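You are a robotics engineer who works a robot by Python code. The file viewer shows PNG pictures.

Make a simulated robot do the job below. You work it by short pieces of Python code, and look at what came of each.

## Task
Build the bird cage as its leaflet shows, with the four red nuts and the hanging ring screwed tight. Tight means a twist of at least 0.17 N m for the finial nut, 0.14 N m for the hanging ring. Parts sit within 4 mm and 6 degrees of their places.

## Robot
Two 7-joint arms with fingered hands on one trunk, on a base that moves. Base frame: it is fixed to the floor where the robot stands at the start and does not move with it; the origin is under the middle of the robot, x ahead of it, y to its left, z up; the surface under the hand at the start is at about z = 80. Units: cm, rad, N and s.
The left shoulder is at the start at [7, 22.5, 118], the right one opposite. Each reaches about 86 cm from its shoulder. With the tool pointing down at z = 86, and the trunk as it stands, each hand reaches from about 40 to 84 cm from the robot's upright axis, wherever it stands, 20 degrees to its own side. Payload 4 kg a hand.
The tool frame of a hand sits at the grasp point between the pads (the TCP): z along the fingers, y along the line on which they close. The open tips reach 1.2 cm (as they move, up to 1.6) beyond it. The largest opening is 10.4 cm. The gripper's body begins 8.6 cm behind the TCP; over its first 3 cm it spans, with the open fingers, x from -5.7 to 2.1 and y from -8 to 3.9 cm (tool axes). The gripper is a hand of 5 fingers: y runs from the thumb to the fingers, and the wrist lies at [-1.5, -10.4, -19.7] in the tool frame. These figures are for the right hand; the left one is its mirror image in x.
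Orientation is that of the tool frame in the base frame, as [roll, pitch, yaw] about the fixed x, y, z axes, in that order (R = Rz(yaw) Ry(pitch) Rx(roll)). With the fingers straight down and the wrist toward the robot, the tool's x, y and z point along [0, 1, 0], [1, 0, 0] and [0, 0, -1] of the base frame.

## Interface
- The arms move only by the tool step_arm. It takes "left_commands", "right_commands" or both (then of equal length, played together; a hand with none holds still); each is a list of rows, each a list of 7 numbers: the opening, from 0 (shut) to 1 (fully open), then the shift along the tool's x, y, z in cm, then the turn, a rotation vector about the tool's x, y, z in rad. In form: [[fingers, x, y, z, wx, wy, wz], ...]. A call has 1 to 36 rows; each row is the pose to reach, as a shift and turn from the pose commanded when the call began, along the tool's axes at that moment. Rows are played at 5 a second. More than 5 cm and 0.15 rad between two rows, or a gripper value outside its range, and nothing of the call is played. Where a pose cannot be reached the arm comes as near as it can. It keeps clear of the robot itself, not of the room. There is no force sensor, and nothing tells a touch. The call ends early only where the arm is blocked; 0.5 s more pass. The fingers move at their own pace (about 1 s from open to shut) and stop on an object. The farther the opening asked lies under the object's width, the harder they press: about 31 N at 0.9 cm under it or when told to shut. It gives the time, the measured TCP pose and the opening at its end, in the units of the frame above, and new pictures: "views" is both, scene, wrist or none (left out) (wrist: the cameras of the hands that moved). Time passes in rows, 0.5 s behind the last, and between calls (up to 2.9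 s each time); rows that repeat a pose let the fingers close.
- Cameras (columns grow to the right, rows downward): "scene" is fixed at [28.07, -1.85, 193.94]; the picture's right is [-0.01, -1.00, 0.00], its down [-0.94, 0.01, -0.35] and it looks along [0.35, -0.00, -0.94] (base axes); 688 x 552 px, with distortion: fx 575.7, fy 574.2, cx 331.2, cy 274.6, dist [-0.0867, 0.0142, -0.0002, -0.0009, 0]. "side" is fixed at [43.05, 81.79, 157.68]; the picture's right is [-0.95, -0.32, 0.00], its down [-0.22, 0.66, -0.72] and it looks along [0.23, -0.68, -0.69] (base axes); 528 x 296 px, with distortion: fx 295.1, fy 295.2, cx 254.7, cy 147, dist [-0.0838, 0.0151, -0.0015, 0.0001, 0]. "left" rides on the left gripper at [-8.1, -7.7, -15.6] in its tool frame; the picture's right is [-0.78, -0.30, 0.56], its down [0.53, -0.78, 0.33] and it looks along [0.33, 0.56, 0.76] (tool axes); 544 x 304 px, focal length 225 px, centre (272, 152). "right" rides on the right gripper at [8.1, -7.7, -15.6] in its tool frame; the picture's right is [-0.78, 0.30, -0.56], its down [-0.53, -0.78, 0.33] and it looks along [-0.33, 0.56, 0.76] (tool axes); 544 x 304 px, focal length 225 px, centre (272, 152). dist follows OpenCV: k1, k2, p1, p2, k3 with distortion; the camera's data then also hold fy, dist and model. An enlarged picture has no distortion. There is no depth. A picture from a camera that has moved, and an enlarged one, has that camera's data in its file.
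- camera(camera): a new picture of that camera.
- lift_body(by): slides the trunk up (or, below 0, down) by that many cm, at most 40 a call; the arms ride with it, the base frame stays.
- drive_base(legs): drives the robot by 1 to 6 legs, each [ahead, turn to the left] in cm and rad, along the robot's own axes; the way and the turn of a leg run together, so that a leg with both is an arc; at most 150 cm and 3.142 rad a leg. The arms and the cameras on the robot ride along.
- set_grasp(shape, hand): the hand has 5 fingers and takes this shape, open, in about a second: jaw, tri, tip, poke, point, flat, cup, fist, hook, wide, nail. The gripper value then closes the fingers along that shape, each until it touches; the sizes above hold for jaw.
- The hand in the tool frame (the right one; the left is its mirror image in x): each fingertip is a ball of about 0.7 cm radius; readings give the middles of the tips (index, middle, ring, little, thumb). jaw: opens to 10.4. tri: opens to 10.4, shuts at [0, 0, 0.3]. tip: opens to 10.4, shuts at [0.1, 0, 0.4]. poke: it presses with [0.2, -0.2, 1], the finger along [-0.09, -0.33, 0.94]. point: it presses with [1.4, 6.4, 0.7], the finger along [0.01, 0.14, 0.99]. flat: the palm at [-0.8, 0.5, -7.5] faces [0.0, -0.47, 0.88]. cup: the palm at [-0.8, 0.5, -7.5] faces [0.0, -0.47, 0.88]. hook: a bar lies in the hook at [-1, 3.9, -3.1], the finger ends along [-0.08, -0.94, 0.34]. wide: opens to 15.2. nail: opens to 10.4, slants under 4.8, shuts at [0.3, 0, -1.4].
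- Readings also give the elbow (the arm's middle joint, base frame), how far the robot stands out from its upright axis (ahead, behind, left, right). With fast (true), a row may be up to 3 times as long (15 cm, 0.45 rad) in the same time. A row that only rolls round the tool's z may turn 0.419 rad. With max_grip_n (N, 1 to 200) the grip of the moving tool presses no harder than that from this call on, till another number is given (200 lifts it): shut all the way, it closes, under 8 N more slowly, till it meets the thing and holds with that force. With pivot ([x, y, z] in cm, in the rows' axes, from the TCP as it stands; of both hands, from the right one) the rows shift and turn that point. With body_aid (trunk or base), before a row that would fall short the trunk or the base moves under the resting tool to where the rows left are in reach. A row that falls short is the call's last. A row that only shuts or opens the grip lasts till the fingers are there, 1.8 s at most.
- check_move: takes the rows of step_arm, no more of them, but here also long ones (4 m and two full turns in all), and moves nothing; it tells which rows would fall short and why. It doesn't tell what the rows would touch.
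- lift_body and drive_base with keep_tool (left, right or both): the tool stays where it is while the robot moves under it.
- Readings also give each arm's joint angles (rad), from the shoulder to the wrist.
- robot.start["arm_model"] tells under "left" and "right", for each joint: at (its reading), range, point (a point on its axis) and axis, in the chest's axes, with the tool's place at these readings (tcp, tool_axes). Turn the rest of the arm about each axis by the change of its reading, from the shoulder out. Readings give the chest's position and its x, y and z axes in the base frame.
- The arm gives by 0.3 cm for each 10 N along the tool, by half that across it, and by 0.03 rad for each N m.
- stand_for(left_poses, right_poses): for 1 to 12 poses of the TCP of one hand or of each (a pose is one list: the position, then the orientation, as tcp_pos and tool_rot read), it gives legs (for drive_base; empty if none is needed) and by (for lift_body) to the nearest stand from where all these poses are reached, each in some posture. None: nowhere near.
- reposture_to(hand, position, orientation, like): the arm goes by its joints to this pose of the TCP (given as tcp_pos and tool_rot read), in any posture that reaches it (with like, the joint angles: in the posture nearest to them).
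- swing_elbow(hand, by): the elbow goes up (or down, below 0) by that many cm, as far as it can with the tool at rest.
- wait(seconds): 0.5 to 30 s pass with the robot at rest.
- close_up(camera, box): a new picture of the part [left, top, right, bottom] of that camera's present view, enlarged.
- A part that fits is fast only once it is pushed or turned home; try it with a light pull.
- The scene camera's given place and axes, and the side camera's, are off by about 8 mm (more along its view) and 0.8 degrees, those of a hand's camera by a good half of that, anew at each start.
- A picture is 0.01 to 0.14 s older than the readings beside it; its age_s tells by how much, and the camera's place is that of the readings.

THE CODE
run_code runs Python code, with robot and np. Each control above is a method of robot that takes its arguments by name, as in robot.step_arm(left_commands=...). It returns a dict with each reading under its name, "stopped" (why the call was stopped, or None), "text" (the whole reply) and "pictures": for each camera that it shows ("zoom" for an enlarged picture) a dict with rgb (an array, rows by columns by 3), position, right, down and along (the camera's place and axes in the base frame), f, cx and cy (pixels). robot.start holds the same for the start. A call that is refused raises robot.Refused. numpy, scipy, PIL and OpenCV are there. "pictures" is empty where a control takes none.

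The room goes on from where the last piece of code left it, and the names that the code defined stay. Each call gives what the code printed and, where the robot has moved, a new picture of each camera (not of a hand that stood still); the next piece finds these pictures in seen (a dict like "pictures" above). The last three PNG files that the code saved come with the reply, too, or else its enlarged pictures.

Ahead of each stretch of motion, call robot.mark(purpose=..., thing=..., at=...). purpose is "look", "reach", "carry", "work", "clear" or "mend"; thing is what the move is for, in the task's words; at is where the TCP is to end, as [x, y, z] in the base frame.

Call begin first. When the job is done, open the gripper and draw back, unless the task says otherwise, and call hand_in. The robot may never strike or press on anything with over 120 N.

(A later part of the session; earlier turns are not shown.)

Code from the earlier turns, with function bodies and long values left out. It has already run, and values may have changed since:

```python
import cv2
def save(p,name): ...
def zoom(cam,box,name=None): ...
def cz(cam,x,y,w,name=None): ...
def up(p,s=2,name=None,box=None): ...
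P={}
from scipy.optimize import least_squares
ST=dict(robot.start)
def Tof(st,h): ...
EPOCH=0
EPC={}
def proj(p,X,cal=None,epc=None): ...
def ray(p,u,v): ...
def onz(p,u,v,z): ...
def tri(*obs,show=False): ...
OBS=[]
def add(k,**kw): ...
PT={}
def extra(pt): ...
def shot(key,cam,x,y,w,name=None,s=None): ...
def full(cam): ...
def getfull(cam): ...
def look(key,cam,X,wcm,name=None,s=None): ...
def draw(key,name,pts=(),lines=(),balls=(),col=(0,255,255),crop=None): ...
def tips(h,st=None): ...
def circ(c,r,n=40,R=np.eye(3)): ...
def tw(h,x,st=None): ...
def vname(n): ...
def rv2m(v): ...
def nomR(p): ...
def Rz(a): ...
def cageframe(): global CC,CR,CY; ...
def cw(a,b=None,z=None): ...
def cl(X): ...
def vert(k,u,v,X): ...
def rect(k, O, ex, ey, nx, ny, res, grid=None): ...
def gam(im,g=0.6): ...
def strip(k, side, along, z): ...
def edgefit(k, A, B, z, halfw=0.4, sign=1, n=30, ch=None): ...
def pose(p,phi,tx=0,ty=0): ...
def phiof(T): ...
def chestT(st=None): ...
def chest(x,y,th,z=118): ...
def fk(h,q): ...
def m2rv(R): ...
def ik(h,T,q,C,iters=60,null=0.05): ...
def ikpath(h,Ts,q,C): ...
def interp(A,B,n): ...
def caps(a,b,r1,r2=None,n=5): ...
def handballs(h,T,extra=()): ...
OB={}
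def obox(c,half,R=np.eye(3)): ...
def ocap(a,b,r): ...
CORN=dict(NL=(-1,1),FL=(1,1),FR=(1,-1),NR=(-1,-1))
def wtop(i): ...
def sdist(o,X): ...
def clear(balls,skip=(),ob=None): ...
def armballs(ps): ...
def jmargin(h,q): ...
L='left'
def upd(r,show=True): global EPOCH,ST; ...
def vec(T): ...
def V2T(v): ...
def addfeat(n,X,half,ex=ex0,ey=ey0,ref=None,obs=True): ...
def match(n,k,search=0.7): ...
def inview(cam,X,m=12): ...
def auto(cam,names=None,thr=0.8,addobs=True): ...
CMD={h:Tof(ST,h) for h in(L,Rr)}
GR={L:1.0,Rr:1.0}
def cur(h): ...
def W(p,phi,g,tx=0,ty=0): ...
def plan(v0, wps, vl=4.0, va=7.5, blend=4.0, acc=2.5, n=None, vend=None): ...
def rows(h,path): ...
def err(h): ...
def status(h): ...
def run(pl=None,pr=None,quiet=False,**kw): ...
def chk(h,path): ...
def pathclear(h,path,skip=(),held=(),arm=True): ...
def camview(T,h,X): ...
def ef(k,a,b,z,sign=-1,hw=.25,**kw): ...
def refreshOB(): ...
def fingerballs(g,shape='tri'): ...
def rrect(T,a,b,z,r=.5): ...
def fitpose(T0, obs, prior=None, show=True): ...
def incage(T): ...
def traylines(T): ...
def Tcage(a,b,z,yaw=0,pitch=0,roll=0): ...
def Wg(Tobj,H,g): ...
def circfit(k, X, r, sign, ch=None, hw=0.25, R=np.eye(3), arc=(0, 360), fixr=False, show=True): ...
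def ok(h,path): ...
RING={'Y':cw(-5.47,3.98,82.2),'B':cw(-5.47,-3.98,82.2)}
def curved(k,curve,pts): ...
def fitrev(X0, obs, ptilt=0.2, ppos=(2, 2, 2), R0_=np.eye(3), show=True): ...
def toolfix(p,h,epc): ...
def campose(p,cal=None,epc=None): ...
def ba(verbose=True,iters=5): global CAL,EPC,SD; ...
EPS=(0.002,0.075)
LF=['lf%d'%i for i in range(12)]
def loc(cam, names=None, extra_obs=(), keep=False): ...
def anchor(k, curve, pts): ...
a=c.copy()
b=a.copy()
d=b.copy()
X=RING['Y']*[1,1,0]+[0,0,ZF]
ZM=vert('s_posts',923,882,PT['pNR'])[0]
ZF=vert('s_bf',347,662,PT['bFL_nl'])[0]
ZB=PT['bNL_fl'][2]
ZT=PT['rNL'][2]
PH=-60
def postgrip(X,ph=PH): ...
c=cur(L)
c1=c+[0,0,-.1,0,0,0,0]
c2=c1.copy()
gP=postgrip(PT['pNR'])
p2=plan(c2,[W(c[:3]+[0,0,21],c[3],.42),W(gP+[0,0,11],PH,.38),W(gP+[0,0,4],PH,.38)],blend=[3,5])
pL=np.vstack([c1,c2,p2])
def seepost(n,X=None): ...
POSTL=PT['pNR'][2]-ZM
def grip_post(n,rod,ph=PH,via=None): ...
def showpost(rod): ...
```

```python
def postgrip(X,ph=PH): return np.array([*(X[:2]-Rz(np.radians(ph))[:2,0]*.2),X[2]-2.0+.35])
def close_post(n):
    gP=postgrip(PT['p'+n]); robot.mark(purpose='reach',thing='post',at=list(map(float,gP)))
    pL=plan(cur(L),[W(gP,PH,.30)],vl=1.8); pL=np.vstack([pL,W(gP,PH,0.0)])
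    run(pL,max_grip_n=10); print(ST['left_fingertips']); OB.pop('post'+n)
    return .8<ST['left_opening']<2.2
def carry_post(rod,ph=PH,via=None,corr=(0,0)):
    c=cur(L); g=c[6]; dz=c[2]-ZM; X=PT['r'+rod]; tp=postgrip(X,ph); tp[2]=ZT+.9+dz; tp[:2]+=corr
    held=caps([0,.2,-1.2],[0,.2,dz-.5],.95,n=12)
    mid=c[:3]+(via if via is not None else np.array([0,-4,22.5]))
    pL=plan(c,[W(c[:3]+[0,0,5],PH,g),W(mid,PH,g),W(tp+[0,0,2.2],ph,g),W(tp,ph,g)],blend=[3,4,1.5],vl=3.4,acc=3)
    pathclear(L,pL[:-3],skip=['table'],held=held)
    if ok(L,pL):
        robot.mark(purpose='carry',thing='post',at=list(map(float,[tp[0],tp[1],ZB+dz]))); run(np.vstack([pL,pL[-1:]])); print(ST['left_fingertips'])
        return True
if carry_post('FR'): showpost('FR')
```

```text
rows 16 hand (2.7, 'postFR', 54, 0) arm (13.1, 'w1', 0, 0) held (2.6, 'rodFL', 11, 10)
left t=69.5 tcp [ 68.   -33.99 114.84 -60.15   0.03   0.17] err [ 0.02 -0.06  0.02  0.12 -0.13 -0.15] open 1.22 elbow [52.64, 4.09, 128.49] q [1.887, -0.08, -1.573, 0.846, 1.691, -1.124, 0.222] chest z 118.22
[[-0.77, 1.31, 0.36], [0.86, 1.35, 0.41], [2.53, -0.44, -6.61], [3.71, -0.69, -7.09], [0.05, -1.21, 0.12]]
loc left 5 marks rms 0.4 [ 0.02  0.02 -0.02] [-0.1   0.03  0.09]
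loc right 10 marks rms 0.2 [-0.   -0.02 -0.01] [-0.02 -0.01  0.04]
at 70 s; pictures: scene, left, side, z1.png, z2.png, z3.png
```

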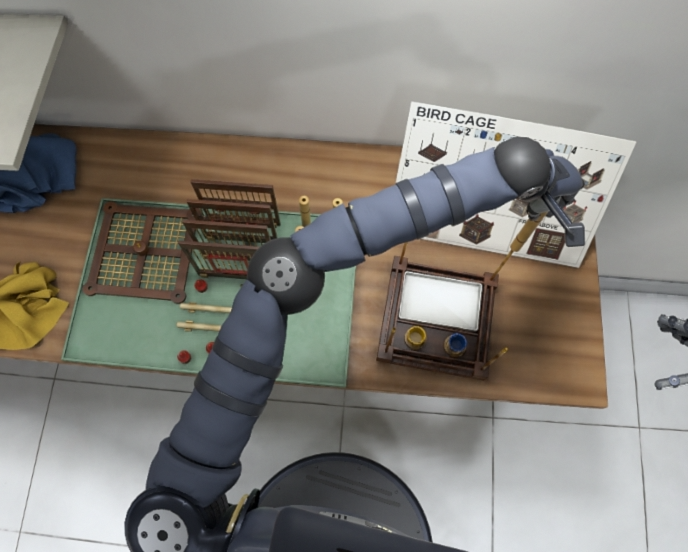

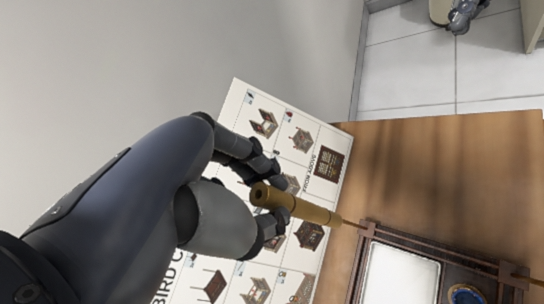

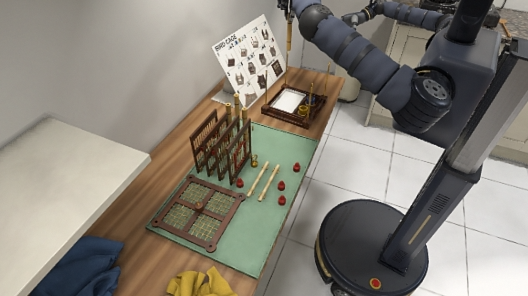

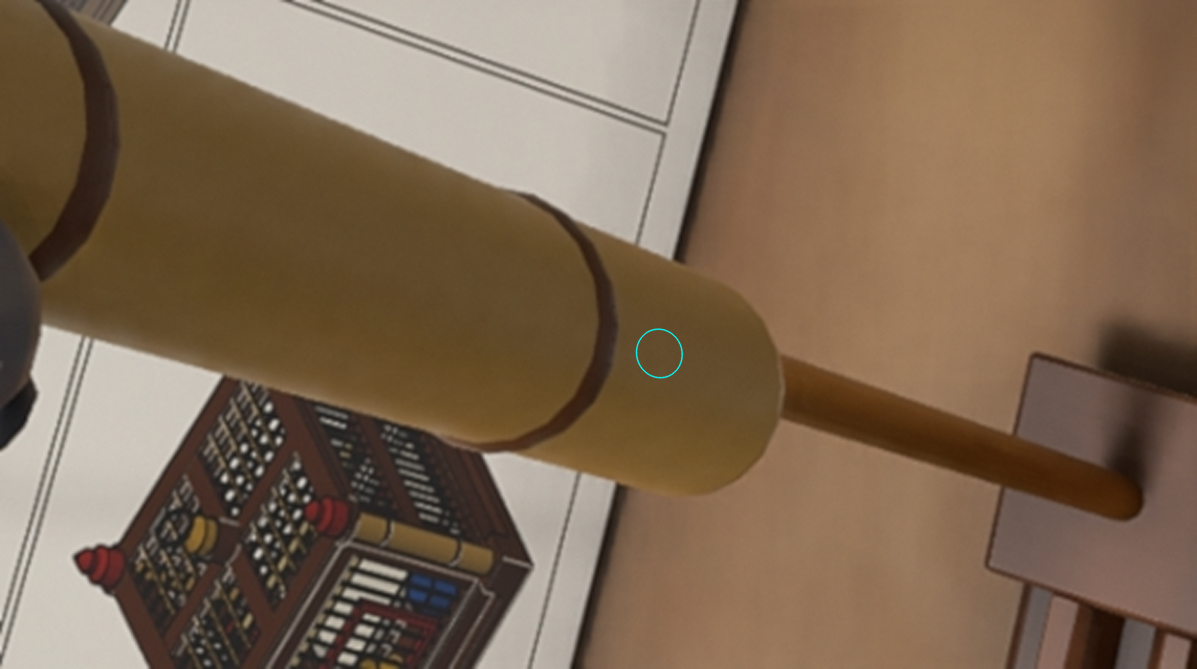

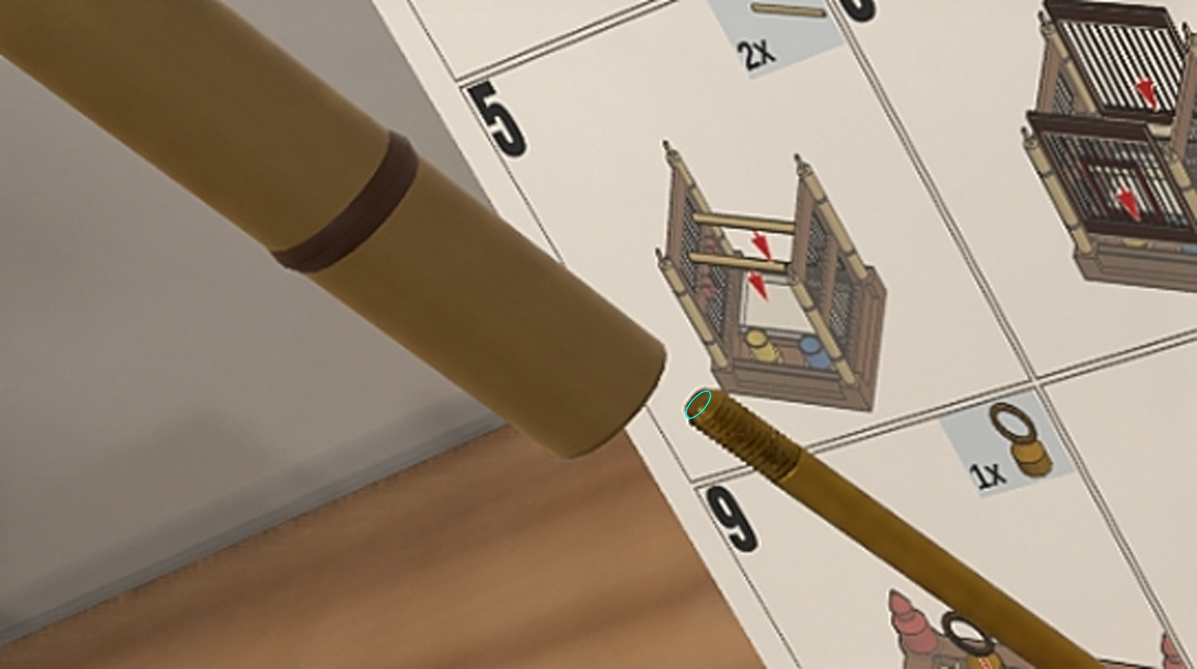

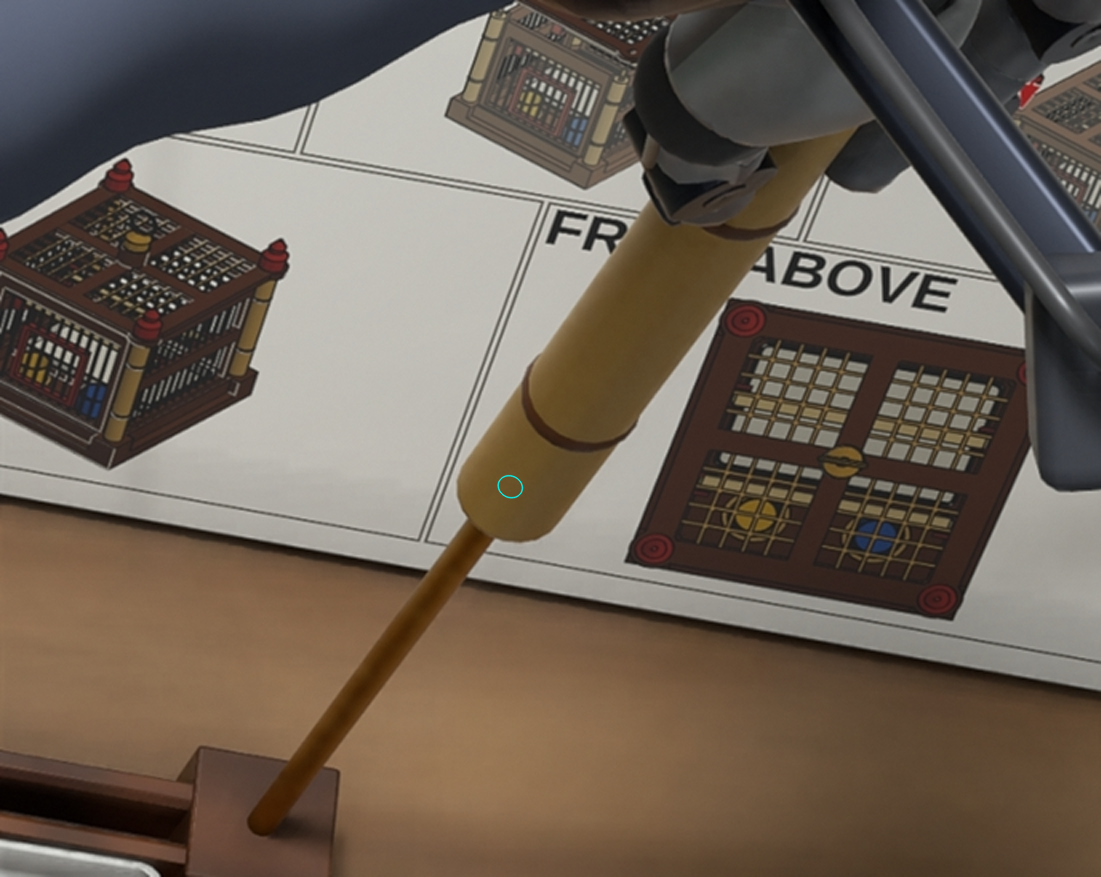

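```python
def posttop():
    X=(Tof(ST,L)@[0,.2,-1.65,1])[:3]; look('lt','left',X,6,s=1.5); Xc,r_,uv=circfit('lt',X,.37,1,hw=.3,show=False); 
    return ('lt',POSTL,r_,[proj('lt',x) for x in circ(Xc,r_,8)[:-1]])
def postfit(rod,obs):
    X=PT['r'+rod]; Xc,Rc=fitrev(X+[0,0,.9],[posttop()]+[(k,0,.93,p) for k,p in obs.items()])
    print('foot - rod',(Xc-X).round(3),'tilt deg',np.degrees(Rc[:2,2]).round(2)); return Xc,Rc
Xc,Rc=postfit('FR',dict(lp=[(705,272),(745,297),(772,335),(783,380),(776,430),(752,468),(715,492),(680,495)],rp=[(663,343),(665,362),(650,398),(622,430),(595,450),(570,458)],sp=[(460,470),(458,495),(470,520),(495,537),(520,542),(545,535)]))
T=Tof(ST,L); print('in hand',T[:3,:3].T@(Xc-T[:3,3]),T[:3,:3].T@Rc[:,2])
```

```text
fit rms px 1.4 at [ 67.559 -33.806 101.47 ] axis [ 0.038 -0.022  0.999] sd [0.008 0.007 0.011 0.001 0.001]
foot - rod [-0.523  0.295  0.955] tilt deg [ 2.16 -1.28]
in hand [-0.331 -0.371 13.369] [ 0.025  0.038 -0.999]
at 70 s; pictures: 376_zoom.png
```

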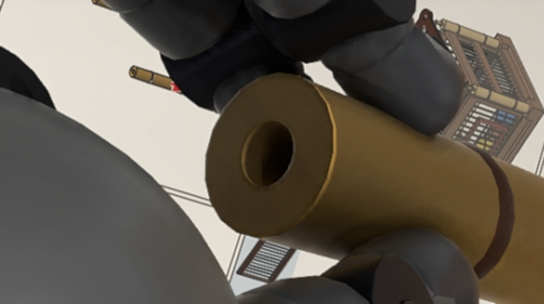

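```python
def align(h,X,ax,Xgoal,R_extra=np.eye(3),frac=1.):
    # new command that brings point X to Xgoal and the axis ax upright
    v=np.cross(ax,[0,0,1.]); D=R_extra@rv2m(v*frac); T=CMD[h].copy(); T[:3,3]=Xgoal+D@(T[:3,3]-X); T[:3,:3]=D@T[:3,:3]
    w=np.r_[vec(T),GR[h]]; w[3]+=360*round((cur(h)[3]-w[3])/360); return w
def checkpost(rod,X,name='z1.png'):
    loc('left'); loc('right'); ims=[]
    for cam in('left','right'):
        look(cam[0]+'p',cam,X+[0,0,.5],7,s=2.2); ims.append(draw(cam[0]+'p',None,lines=[circ(PT['r'+rod],.21),circ(X,.93)]))
    save(ims[0],'z1.png'); save(ims[1],'z2.png')
X=PT['rFR']+[0,0,.35]
pL=plan(cur(L),[align(L,Xc,Rc[:,2],X)],vl=.5,va=1.2); run(np.vstack([pL,pL[-1:]])); checkpost('FR',X)
```

```text
left t=70.9 tcp [ 67.98 -33.89 114.09 -60.09  -2.1    1.03] err [-0.02  0.03 -0.13 -0.02  0.22 -0.11] open 1.22 elbow [52.96, 5.29, 127.96] q [1.88, -0.045, -1.588, 0.929, 1.649, -1.072, 0.274] chest z 118.22
loc left 5 marks rms 0.5 [ 0.03  0.09 -0.01] [-0.    0.02 -0.01]
loc right 10 marks rms 0.2 [ 0.   -0.02 -0.02] [-0.02 -0.02  0.04]
at 71 s; pictures: scene, left, side, z1.png, z2.png
```

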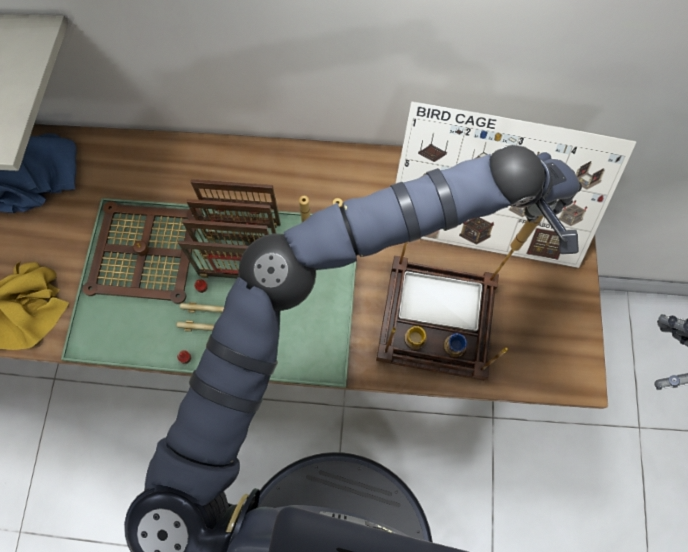

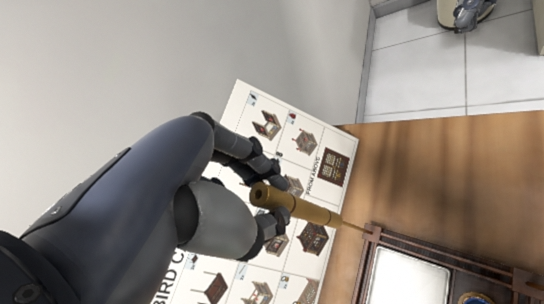

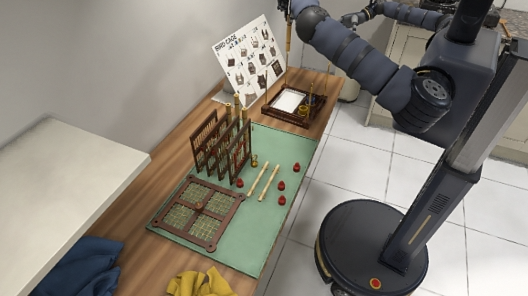

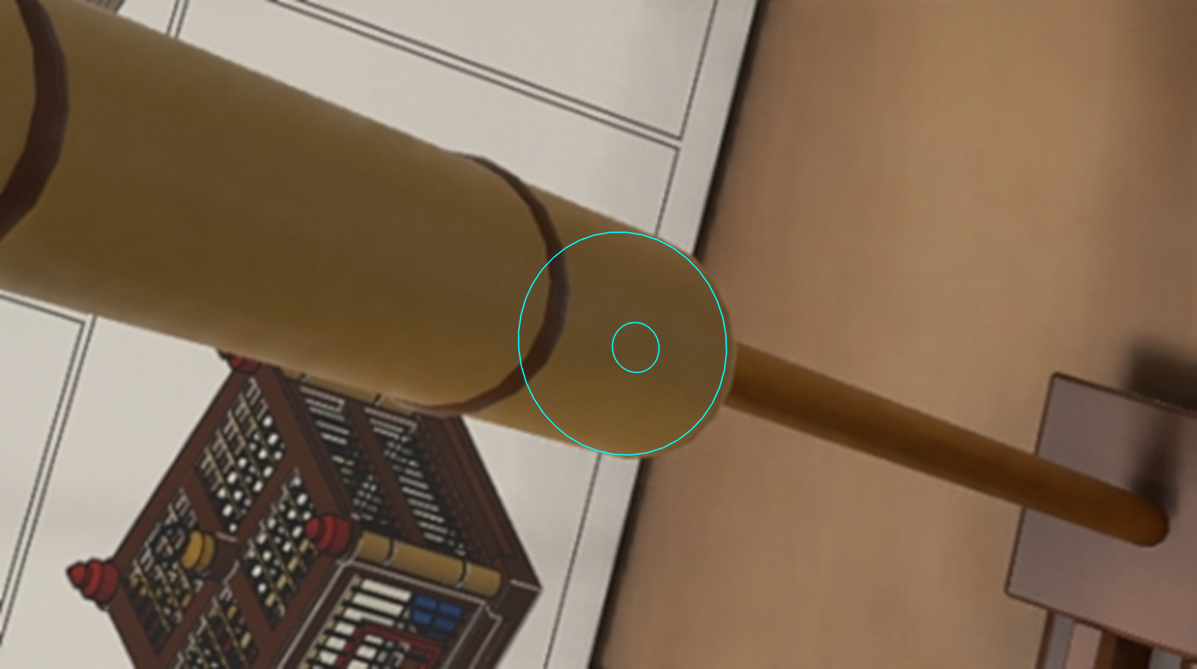

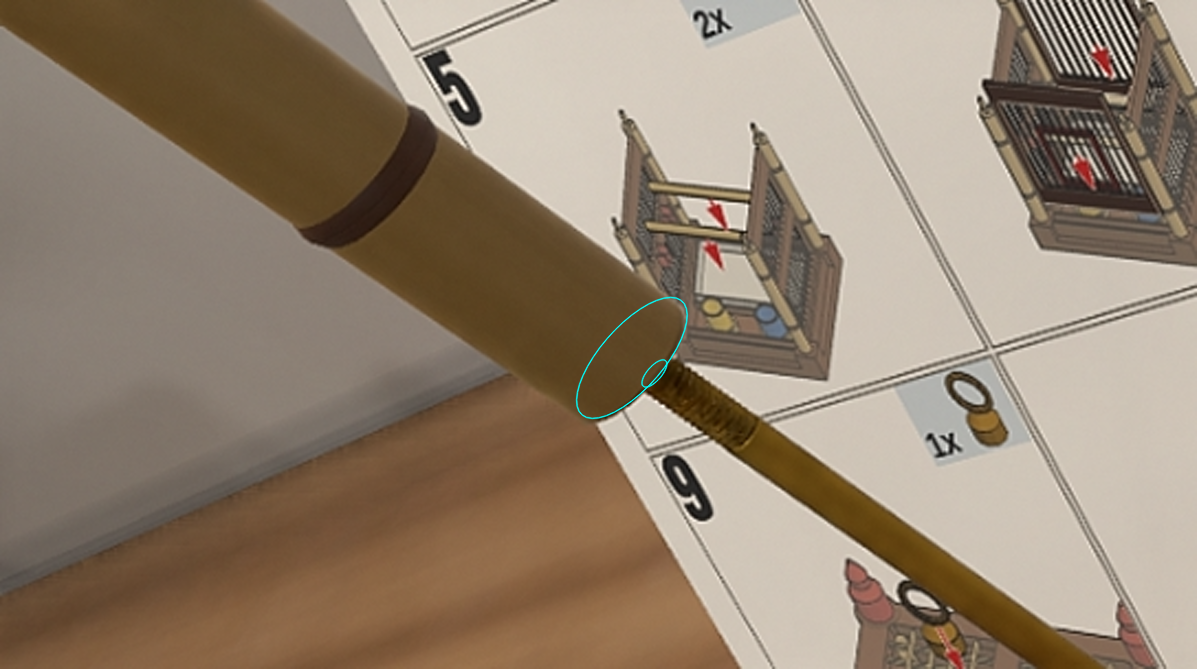

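```python
def start_post(rod,d=(0,0),z0=.35):
    c=cur(L); a=c.copy(); a[:2]+=d
    pL=np.array([a-[0,0,z,0,0,0,0] for z in(z0-.15,z0+.15,z0+.5,z0+1.0,z0+1.6)]); run(pL)
    X=PT['r'+rod]+[0,0,-1.6]; loc('right')
    look('rp','right',X+[0,0,2],9,s=1.25); look('lp','left',X+[0,0,7],16,s=1.25)
    save(np.hstack([draw(k,None,lines=[circ(X,.93),circ(X+[0,0,POSTL],.93)]) for k in('rp','lp')]),'z1.png')
start_post('FR',(.02,0.0))
```

```text
left t=72.3 tcp [ 67.99 -33.86 112.45 -59.92  -2.21   1.03] err [-0.03  0.06  0.18 -0.12  0.16  0.06] open 1.23 elbow [53.45, 5.52, 127.61] q [1.873, -0.03, -1.634, 0.965, 1.656, -1.026, 0.297] chest z 118.02
loc right 11 marks rms 6.3 [ 0.   -0.07  0.06] [0.03 0.03 0.06]
at 72 s; pictures: scene, left, side, z1.png
```

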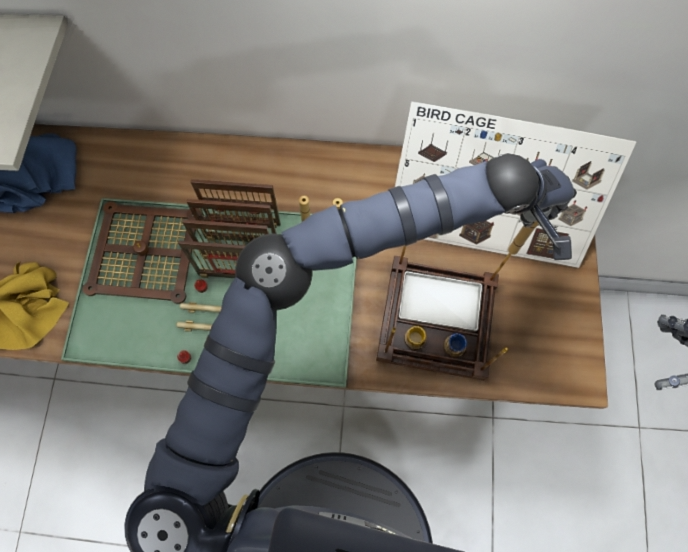

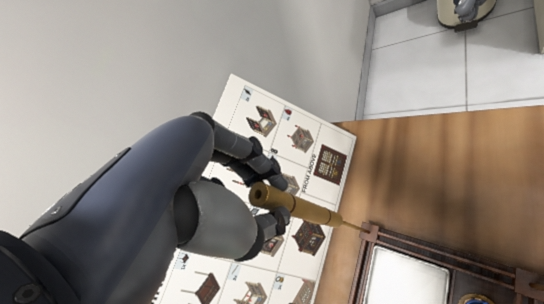

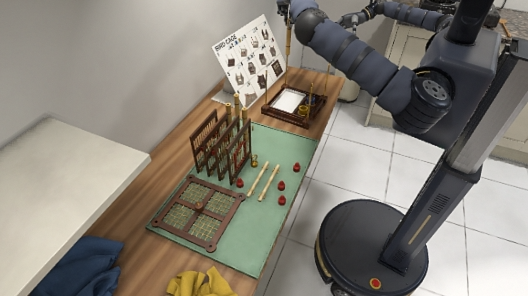

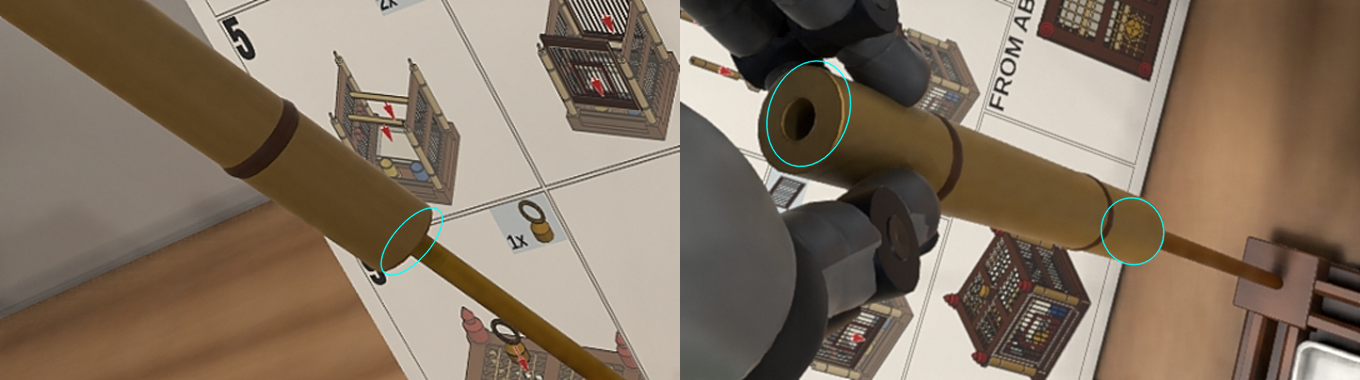

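```python
def loc(cam,names=None,extra_obs=(),keep=False,quiet=False):
    n0=len(OBS)
    import io,contextlib
    with contextlib.redirect_stdout(io.StringIO()): auto(cam,names or LF,thr=.9)
    o=[(k,PT[n],(u,v)) for k,n,u,v in OBS if P[k]['cam']==cam and P[k]['ep']==EPOCH]+list(extra_obs)
    if not keep: del OBS[n0:]
    if not o: print('loc',cam,'no marks'); return
    for it in range(4):
        def res(x): return np.concatenate([(proj(k,X,None,{(cam,EPOCH):x})-uv)/1.2 for k,X,uv in o]+[x[:3]/EPS[0],x[3:]/EPS[1]])
        s=least_squares(res,np.zeros(6),loss='soft_l1',f_scale=2.,x_scale=[.002]*3+[.07]*3); EPC[(cam,EPOCH)]=s.x
        e=np.linalg.norm(s.fun[:-6].reshape(-1,2),axis=1)
        if e.max()<3 or len(o)<3: break
        bad=o.pop(int(e.argmax())); OBS[:]=[b for b in OBS if b[0]!=bad[0]]
    if not quiet: print('loc',cam,len(o),'marks rms %.1f'%(1.2*np.sqrt((s.fun[:-6]**2).mean())),np.degrees(s.x[:3]).round(2),s.x[3:].round(2))
def slide_post(rod,drop):
    c=cur(L); pL=plan(c,[c-[0,0,drop,0,0,0,0]],vl=2.0,acc=3); run(pL)
    X=PT['r'+rod]*[1,1,0]+[0,0,ZB]; loc('right',quiet=True)
    look('rp','right',X+[0,0,2],12,s=1.25); look('lp','left',X+[0,0,12],16,s=1.25)
    save(np.hstack([draw(k,None,lines=[circ(X,.93),circ(X+[0,0,POSTL],.93)]) for k in('rp','lp')]),'z1.png')
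slide_post('FR',ZT-1.6-ZB-.05)
```

```text
left t=74.8 tcp [ 68.04 -33.97  96.75 -60.03  -2.1    0.97] err [ 0.02 -0.05 -0.02 -0.05  0.27 -0.06] open 1.05 elbow [55.04, 5.88, 120.55] q [1.662, -0.009, -1.801, 1.07, 1.47, -0.778, 0.445] chest z 118.0
at 75 s; pictures: scene, left, side, z1.png
```

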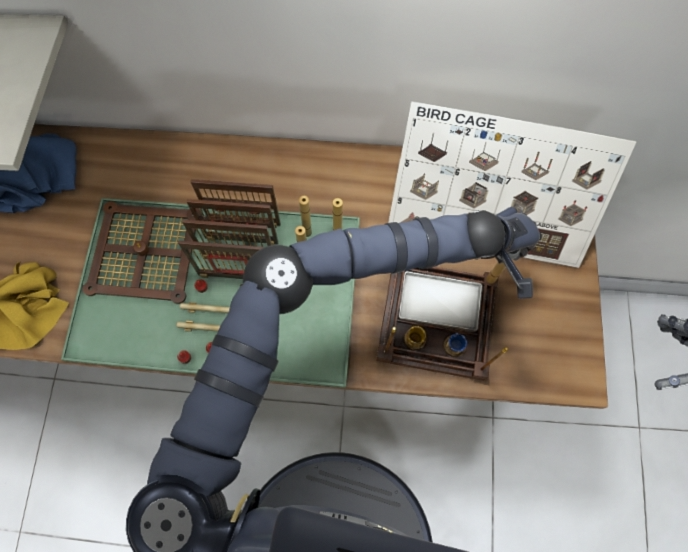

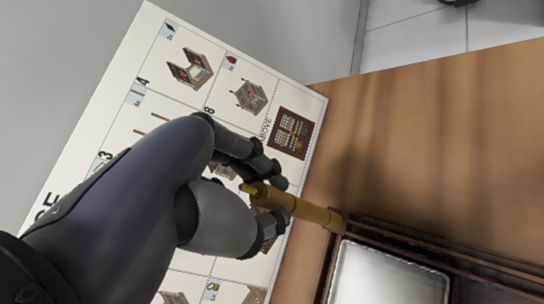

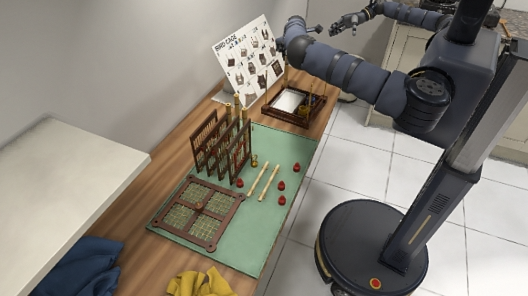

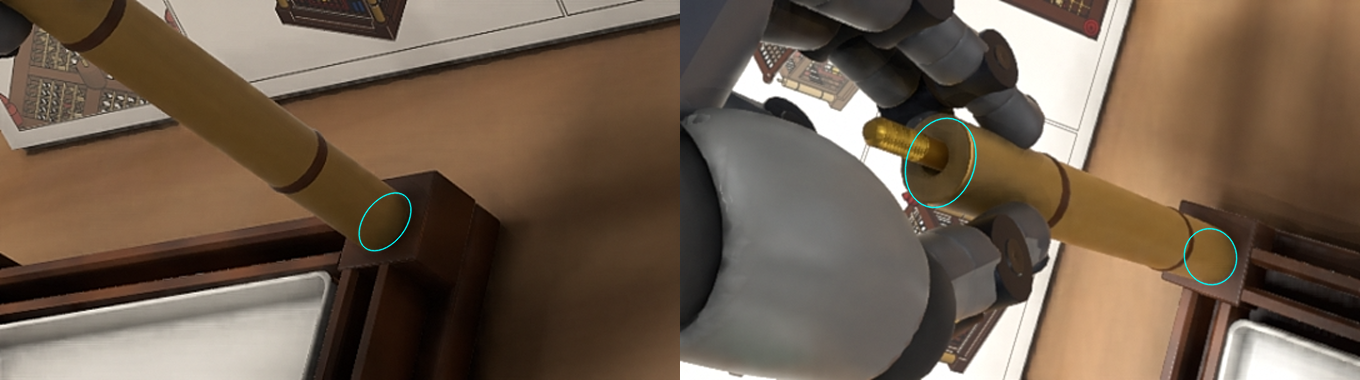

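```python
PTX,PTY=-2.1,1.0
def placed_post(rod): OB['Post'+rod]=ocap([*PT['r'+rod][:2],83],[*PT['r'+rod][:2],ZB+POSTL-.5],.95)
def next_post(n):
    c=cur(L); c2=c.copy(); c2[6]=.3; gP=postgrip(PT['p'+n])
    p2=plan(c2,[W(c[:3]+[0,0,8],c[3],.36,c[4],c[5]),W(gP+[0,0,10.5],PH,.38,PTX,PTY),W(gP+[0,0,4],PH,.38,PTX,PTY)],blend=[3,4])
    pL=np.vstack([c2,p2]); pathclear(L,pL[4:],skip=['table'])
    if ok(L,pL):
        robot.mark(purpose='reach',thing='post',at=list(map(float,gP))); run(pL); seepost(n)
def close_post(n):
    gP=postgrip(PT['p'+n]); robot.mark(purpose='reach',thing='post',at=list(map(float,gP)))
    pL=plan(cur(L),[W(gP,PH,.30,PTX,PTY)],vl=1.8); pL=np.vstack([pL,W(gP,PH,0.0,PTX,PTY)])
    run(pL,max_grip_n=10); print(ST['left_fingertips']); OB.pop('post'+n)
    return .8<ST['left_opening']<2.2
def carry_post(rod,ph=PH,via=None,corr=(0,0)):
    c=cur(L); g=c[6]; dz=c[2]-ZM; X=PT['r'+rod]; tp=postgrip(X,ph); tp[2]=ZT+.9+dz; tp[:2]+=corr
    held=caps([0,.2,-1.2],[0,.2,dz-.5],.95,n=12)
    mid=c[:3]+(via if via is not None else np.array([0,-4,22.5]))
    pL=plan(c,[W(c[:3]+[0,0,5],PH,g,PTX,PTY),W(mid,PH,g,PTX,PTY),W(tp+[0,0,2.2],ph,g,PTX,PTY),W(tp,ph,g,PTX,PTY)],blend=[3,4,1.5],vl=3.4,acc=3)
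    pathclear(L,pL[:-3],skip=['table'],held=held)
    if ok(L,pL):
        robot.mark(purpose='carry',thing='post',at=list(map(float,[tp[0],tp[1],ZB+dz]))); run(np.vstack([pL,pL[-1:]])); print(ST['left_fingertips'])
        return True
placed_post('FR'); next_post('FR')
```

```text
rows 11 hand (2.0, 'postFR', 32, 10) arm (14.8, 'w1', 3, 10) held (99,)
left t=79.3 tcp [ 79.45  -2.6   98.22 -60.03  -2.1    0.97] err [-0.01 -0.18 -0.06 -0.01  0.02 -0.03] open 3.89 elbow [54.38, 30.81, 119.74] q [1.63, 0.777, -1.684, 1.396, 1.719, -0.831, -0.175] chest z 118.21
left [ 0.02 -0.17  0.  ] r 0.36; scene [-0.03 -0.02  0.  ] r 0.37; side [-0.02  0.1   0.  ] r 0.43;
at 79 s; pictures: scene, left, side, z1.png
```

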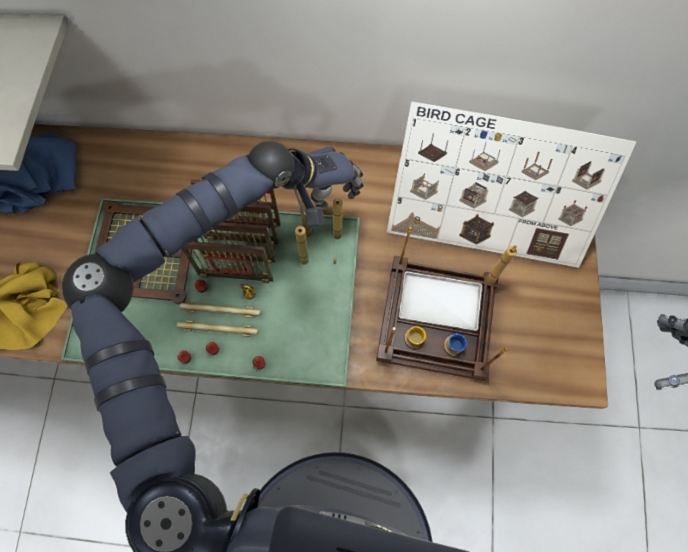

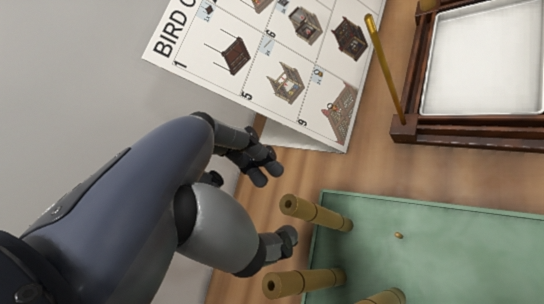

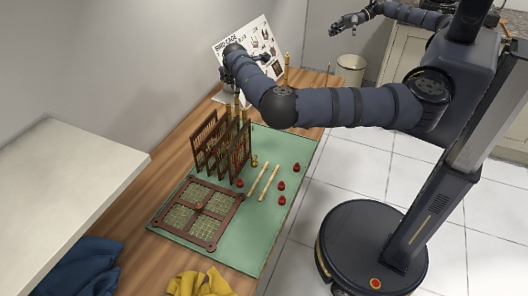

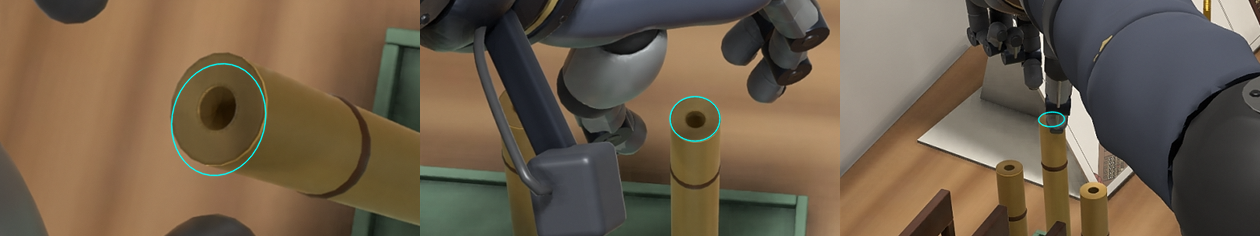

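```python
def showpost(rod):
    loc('left'); loc('right'); X=PT['r'+rod]; ims=[]
    for cam in('left','right'):
        look(cam[0]+'p',cam,X+[0,0,1],7,s=2.0); ims.append(draw(cam[0]+'p',None,lines=[circ(X,.21),circ(X+[0,0,.9],.93)]))
    save(ims[0],'z1.png'); save(ims[1],'z2.png')
if close_post('FR') and carry_post('FL',via=np.array([-1,-2,22.5])): showpost('FL')
```

```text
left t=81.9 tcp [ 79.58  -2.51  94.26 -59.92  -2.15   0.97] err [ 0.12 -0.09 -0.02 -0.06 -0.    0.08] open 1.27 elbow [54.74, 31.07, 117.69] q [1.555, 0.77, -1.688, 1.384, 1.684, -0.766, -0.187] chest z 118.21
[[-0.85, 1.26, 0.33], [0.83, 1.08, 0.38], [2.5, -0.58, -5.68], [3.53, -0.8, -6.36], [-0.14, -1.54, 0.3]]
rows 11 hand (3.5, 'postFL', 59, 0) arm (12.7, 'w2', 0, 0) held (3.3, 'rodFL', 11, 10)
left t=85.0 tcp [ 71.79 -15.3  114.75 -59.92  -2.15   0.97] err [ 0.02  0.05 -0.07 -0.06 -0.    0.08] open 1.16 elbow [55.06, 22.64, 128.66] q [1.934, 0.501, -1.628, 1.414, 1.723, -1.068, 0.202] chest z 117.98
[[-0.85, 1.08, 0.44], [0.77, 1.13, 0.35], [2.52, -0.37, -6.58], [3.69, -0.44, -6.98], [-0.02, -1.43, 0.25]]
loc left 7 marks rms 0.3 [-0.    0.04 -0.05] [-0.08  0.16  0.08]
loc right 10 marks rms 0.3 [ 0.05  0.03 -0.09] [-0.03  0.03  0.03]
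at 85 s; pictures: scene, left, side, z1.png, z2.png
```

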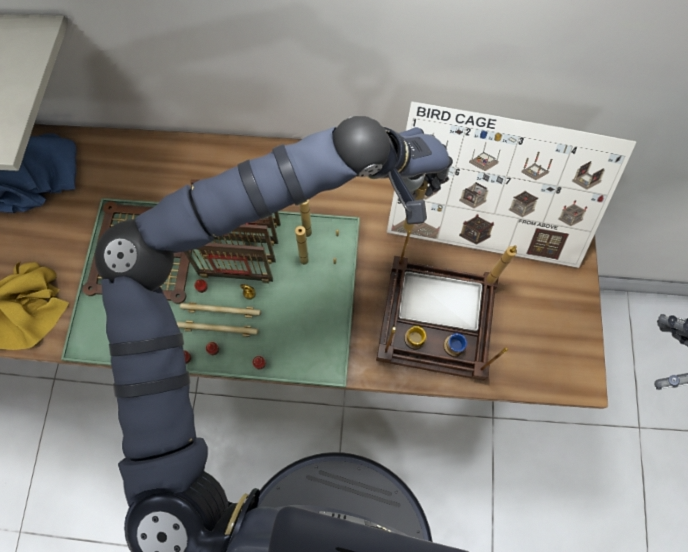

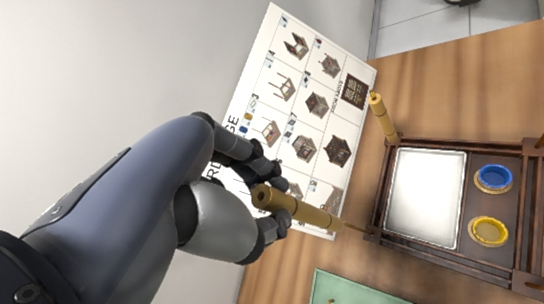

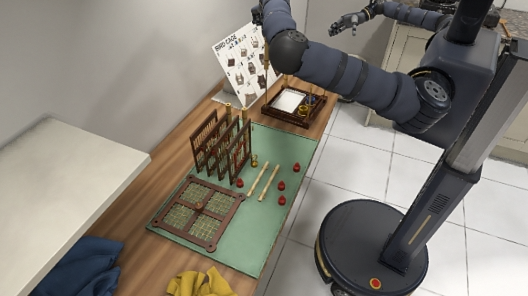

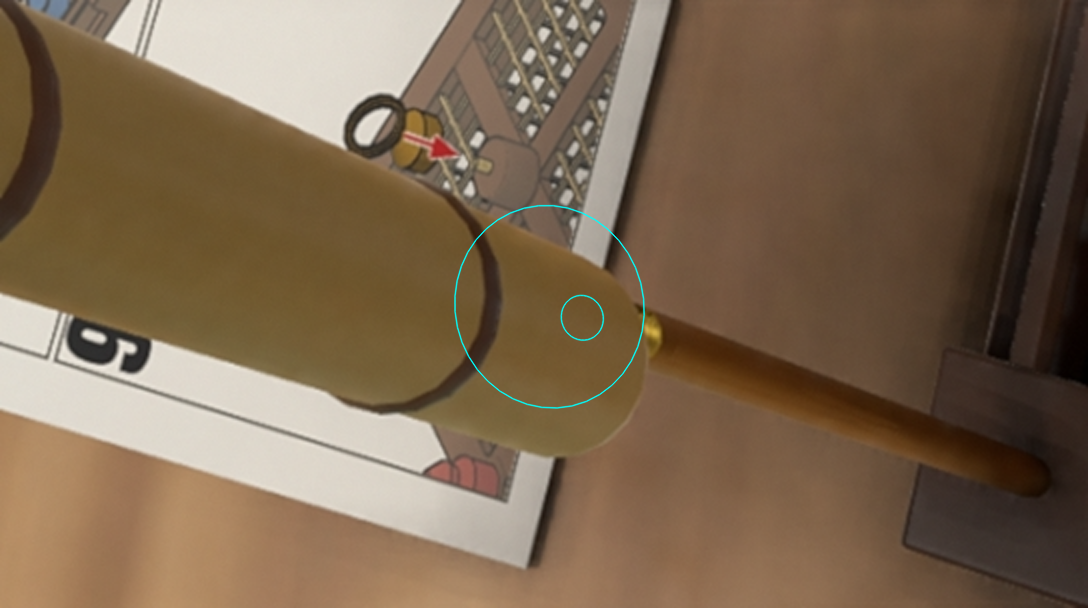

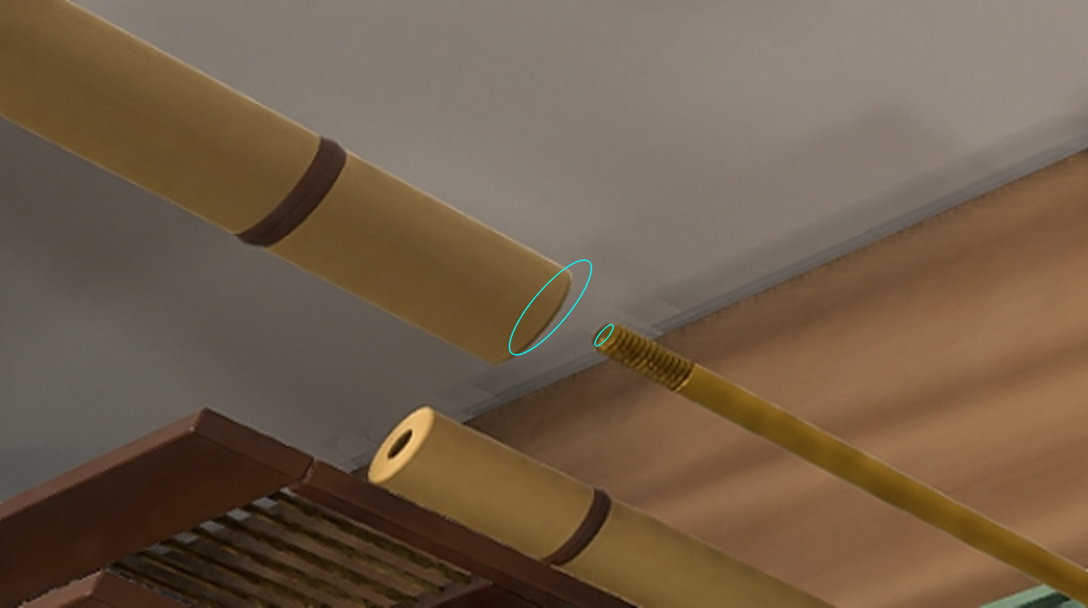

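```python
def fix_post(rod,obs):
    Xc,Rc=postfit(rod,obs); T=Tof(ST,L); print('in hand',T[:3,:3].T@(Xc-T[:3,3]),T[:3,:3].T@Rc[:,2])
    X=PT['r'+rod]+[0,0,.35]
    pL=plan(cur(L),[align(L,Xc,Rc[:,2],X)],vl=.5,va=1.2); run(np.vstack([pL,pL[-1:]])); loc('left'); loc('right'); ims=[]
    for cam in('left','right'):
        look(cam[0]+'p',cam,X,7,s=2.0); ims.append(draw(cam[0]+'p',None,lines=[circ(PT['r'+rod],.21),circ(X,.93)],crop=(244,104,844,504)))
    save(np.hstack(ims),'z1.png')
fix_post('FL',dict(lp=[(585,259),(615,280),(635,310),(647,360),(640,400),(615,435),(580,454),(555,457)],rp=[(570,273),(571,288),(558,315),(538,342),(515,359),(498,362)]))
```

```text
fit rms px 1.0 at [ 71.816 -15.085 101.439] axis [-0.003 -0.018  1.   ] sd [0.009 0.007 0.013 0.001 0.001]
foot - rod [-0.058  0.436  0.922] tilt deg [-0.15 -1.01]
in hand [-0.096 -0.673 13.295] [ 0.006  0.052 -0.999]
left t=86.1 tcp [ 71.75 -15.45 114.22 -59.92  -2.84   0.63] err [-0.12  0.1  -0.03  0.19 -0.2   0.07] open 1.16 elbow [55.46, 23.25, 127.92] q [1.92, 0.51, -1.628, 1.428, 1.71, -1.045, 0.209] chest z 117.98
loc left 7 marks rms 0.3 [-0.    0.03 -0.  ] [-0.05  0.07 -0.01]
loc right 10 marks rms 0.3 [ 0.06  0.02 -0.08] [-0.05  0.02  0.03]
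at 86 s; pictures: scene, left, side, z1.png
```

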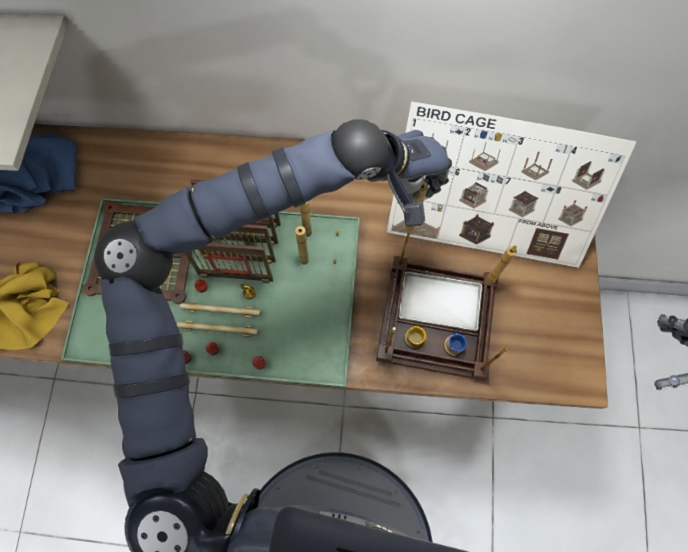

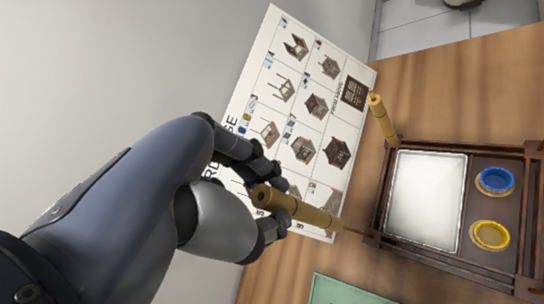

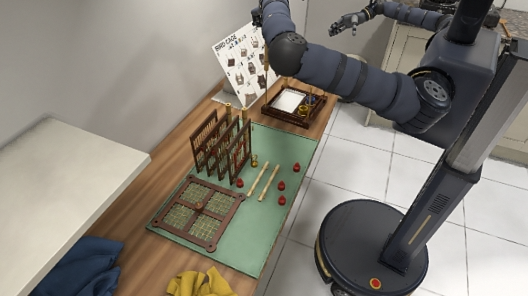

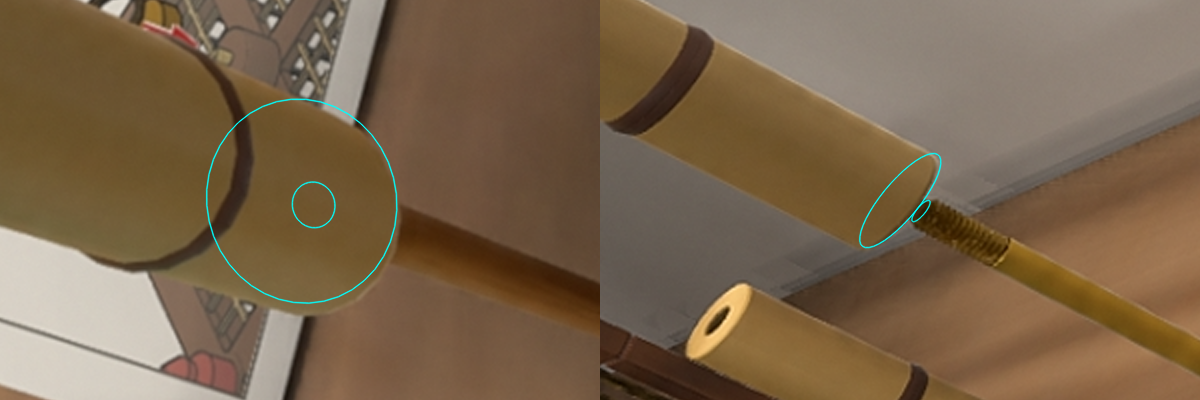

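```python
def toppx():
    p=getfull('left'); z=shot('tp','left',260,196,90,s=1); g=cv2.GaussianBlur(z['rgb'].astype('f4').mean(2),(0,0),1.5); return g
def slip(g0,g1):
    h_,w_=g0.shape; tpl=g0[h_//2-60:h_//2+60,w_//2-60:w_//2+60]; S=cv2.matchTemplate(g1,tpl,cv2.TM_CCOEFF_NORMED); _,sc,_,(j,i)=cv2.minMaxLoc(S)
    return sc,np.hypot(j-(w_//2-60),i-(h_//2-60))
def put_post(rod,d=(0,0)):
    g0=toppx(); c=cur(L); a=c.copy(); a[:2]+=d; z0=.35
    run(np.array([a-[0,0,z,0,0,0,0] for z in(.1,.2,z0+.15,z0+.5,z0+1.0,z0+1.6)])); sc,px=slip(g0,toppx()); print('slip check',sc,px)
    X=PT['r'+rod]+[0,0,-1.6]; loc('right',quiet=True); look('rp','right',X+[0,0,2],9,s=1.25); im=draw('rp',None,lines=[circ(X,.93)])
    k='rp'; Xf,_,_=circfit(k,X,.93,0,hw=.3,fixr=True,arc=(170,330),show=False); print('foot',(Xf-X).round(2))
    if sc>.7 and px<22: slide_post(rod,ZT-1.6-ZB-.05); return True
    save(im,'z1.png')
if put_post('FL',(.02,-.10)): placed_post('FL')
```

```text
left t=87.8 tcp [ 71.83 -15.63 112.47 -59.98  -3.07   0.52] err [-0.06  0.02  0.17 -0.07 -0.21  0.01] open 1.17 elbow [55.28, 23.33, 127.66] q [1.906, 0.515, -1.658, 1.449, 1.696, -1.004, 0.223] chest z 117.94
slip check 0.8276082873344421 2.23606797749979
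foot [-0.24  0.28  0.  ]
left t=90.5 tcp [ 71.86 -15.73  96.88 -60.03  -2.73   0.57] err [-0.03 -0.08  0.08  0.26 -0.09 -0.04] open 1.17 elbow [56.58, 23.55, 120.77] q [1.688, 0.538, -1.798, 1.538, 1.445, -0.744, 0.347] chest z 117.75
at 90 s; pictures: scene, left, side, z1.png
```

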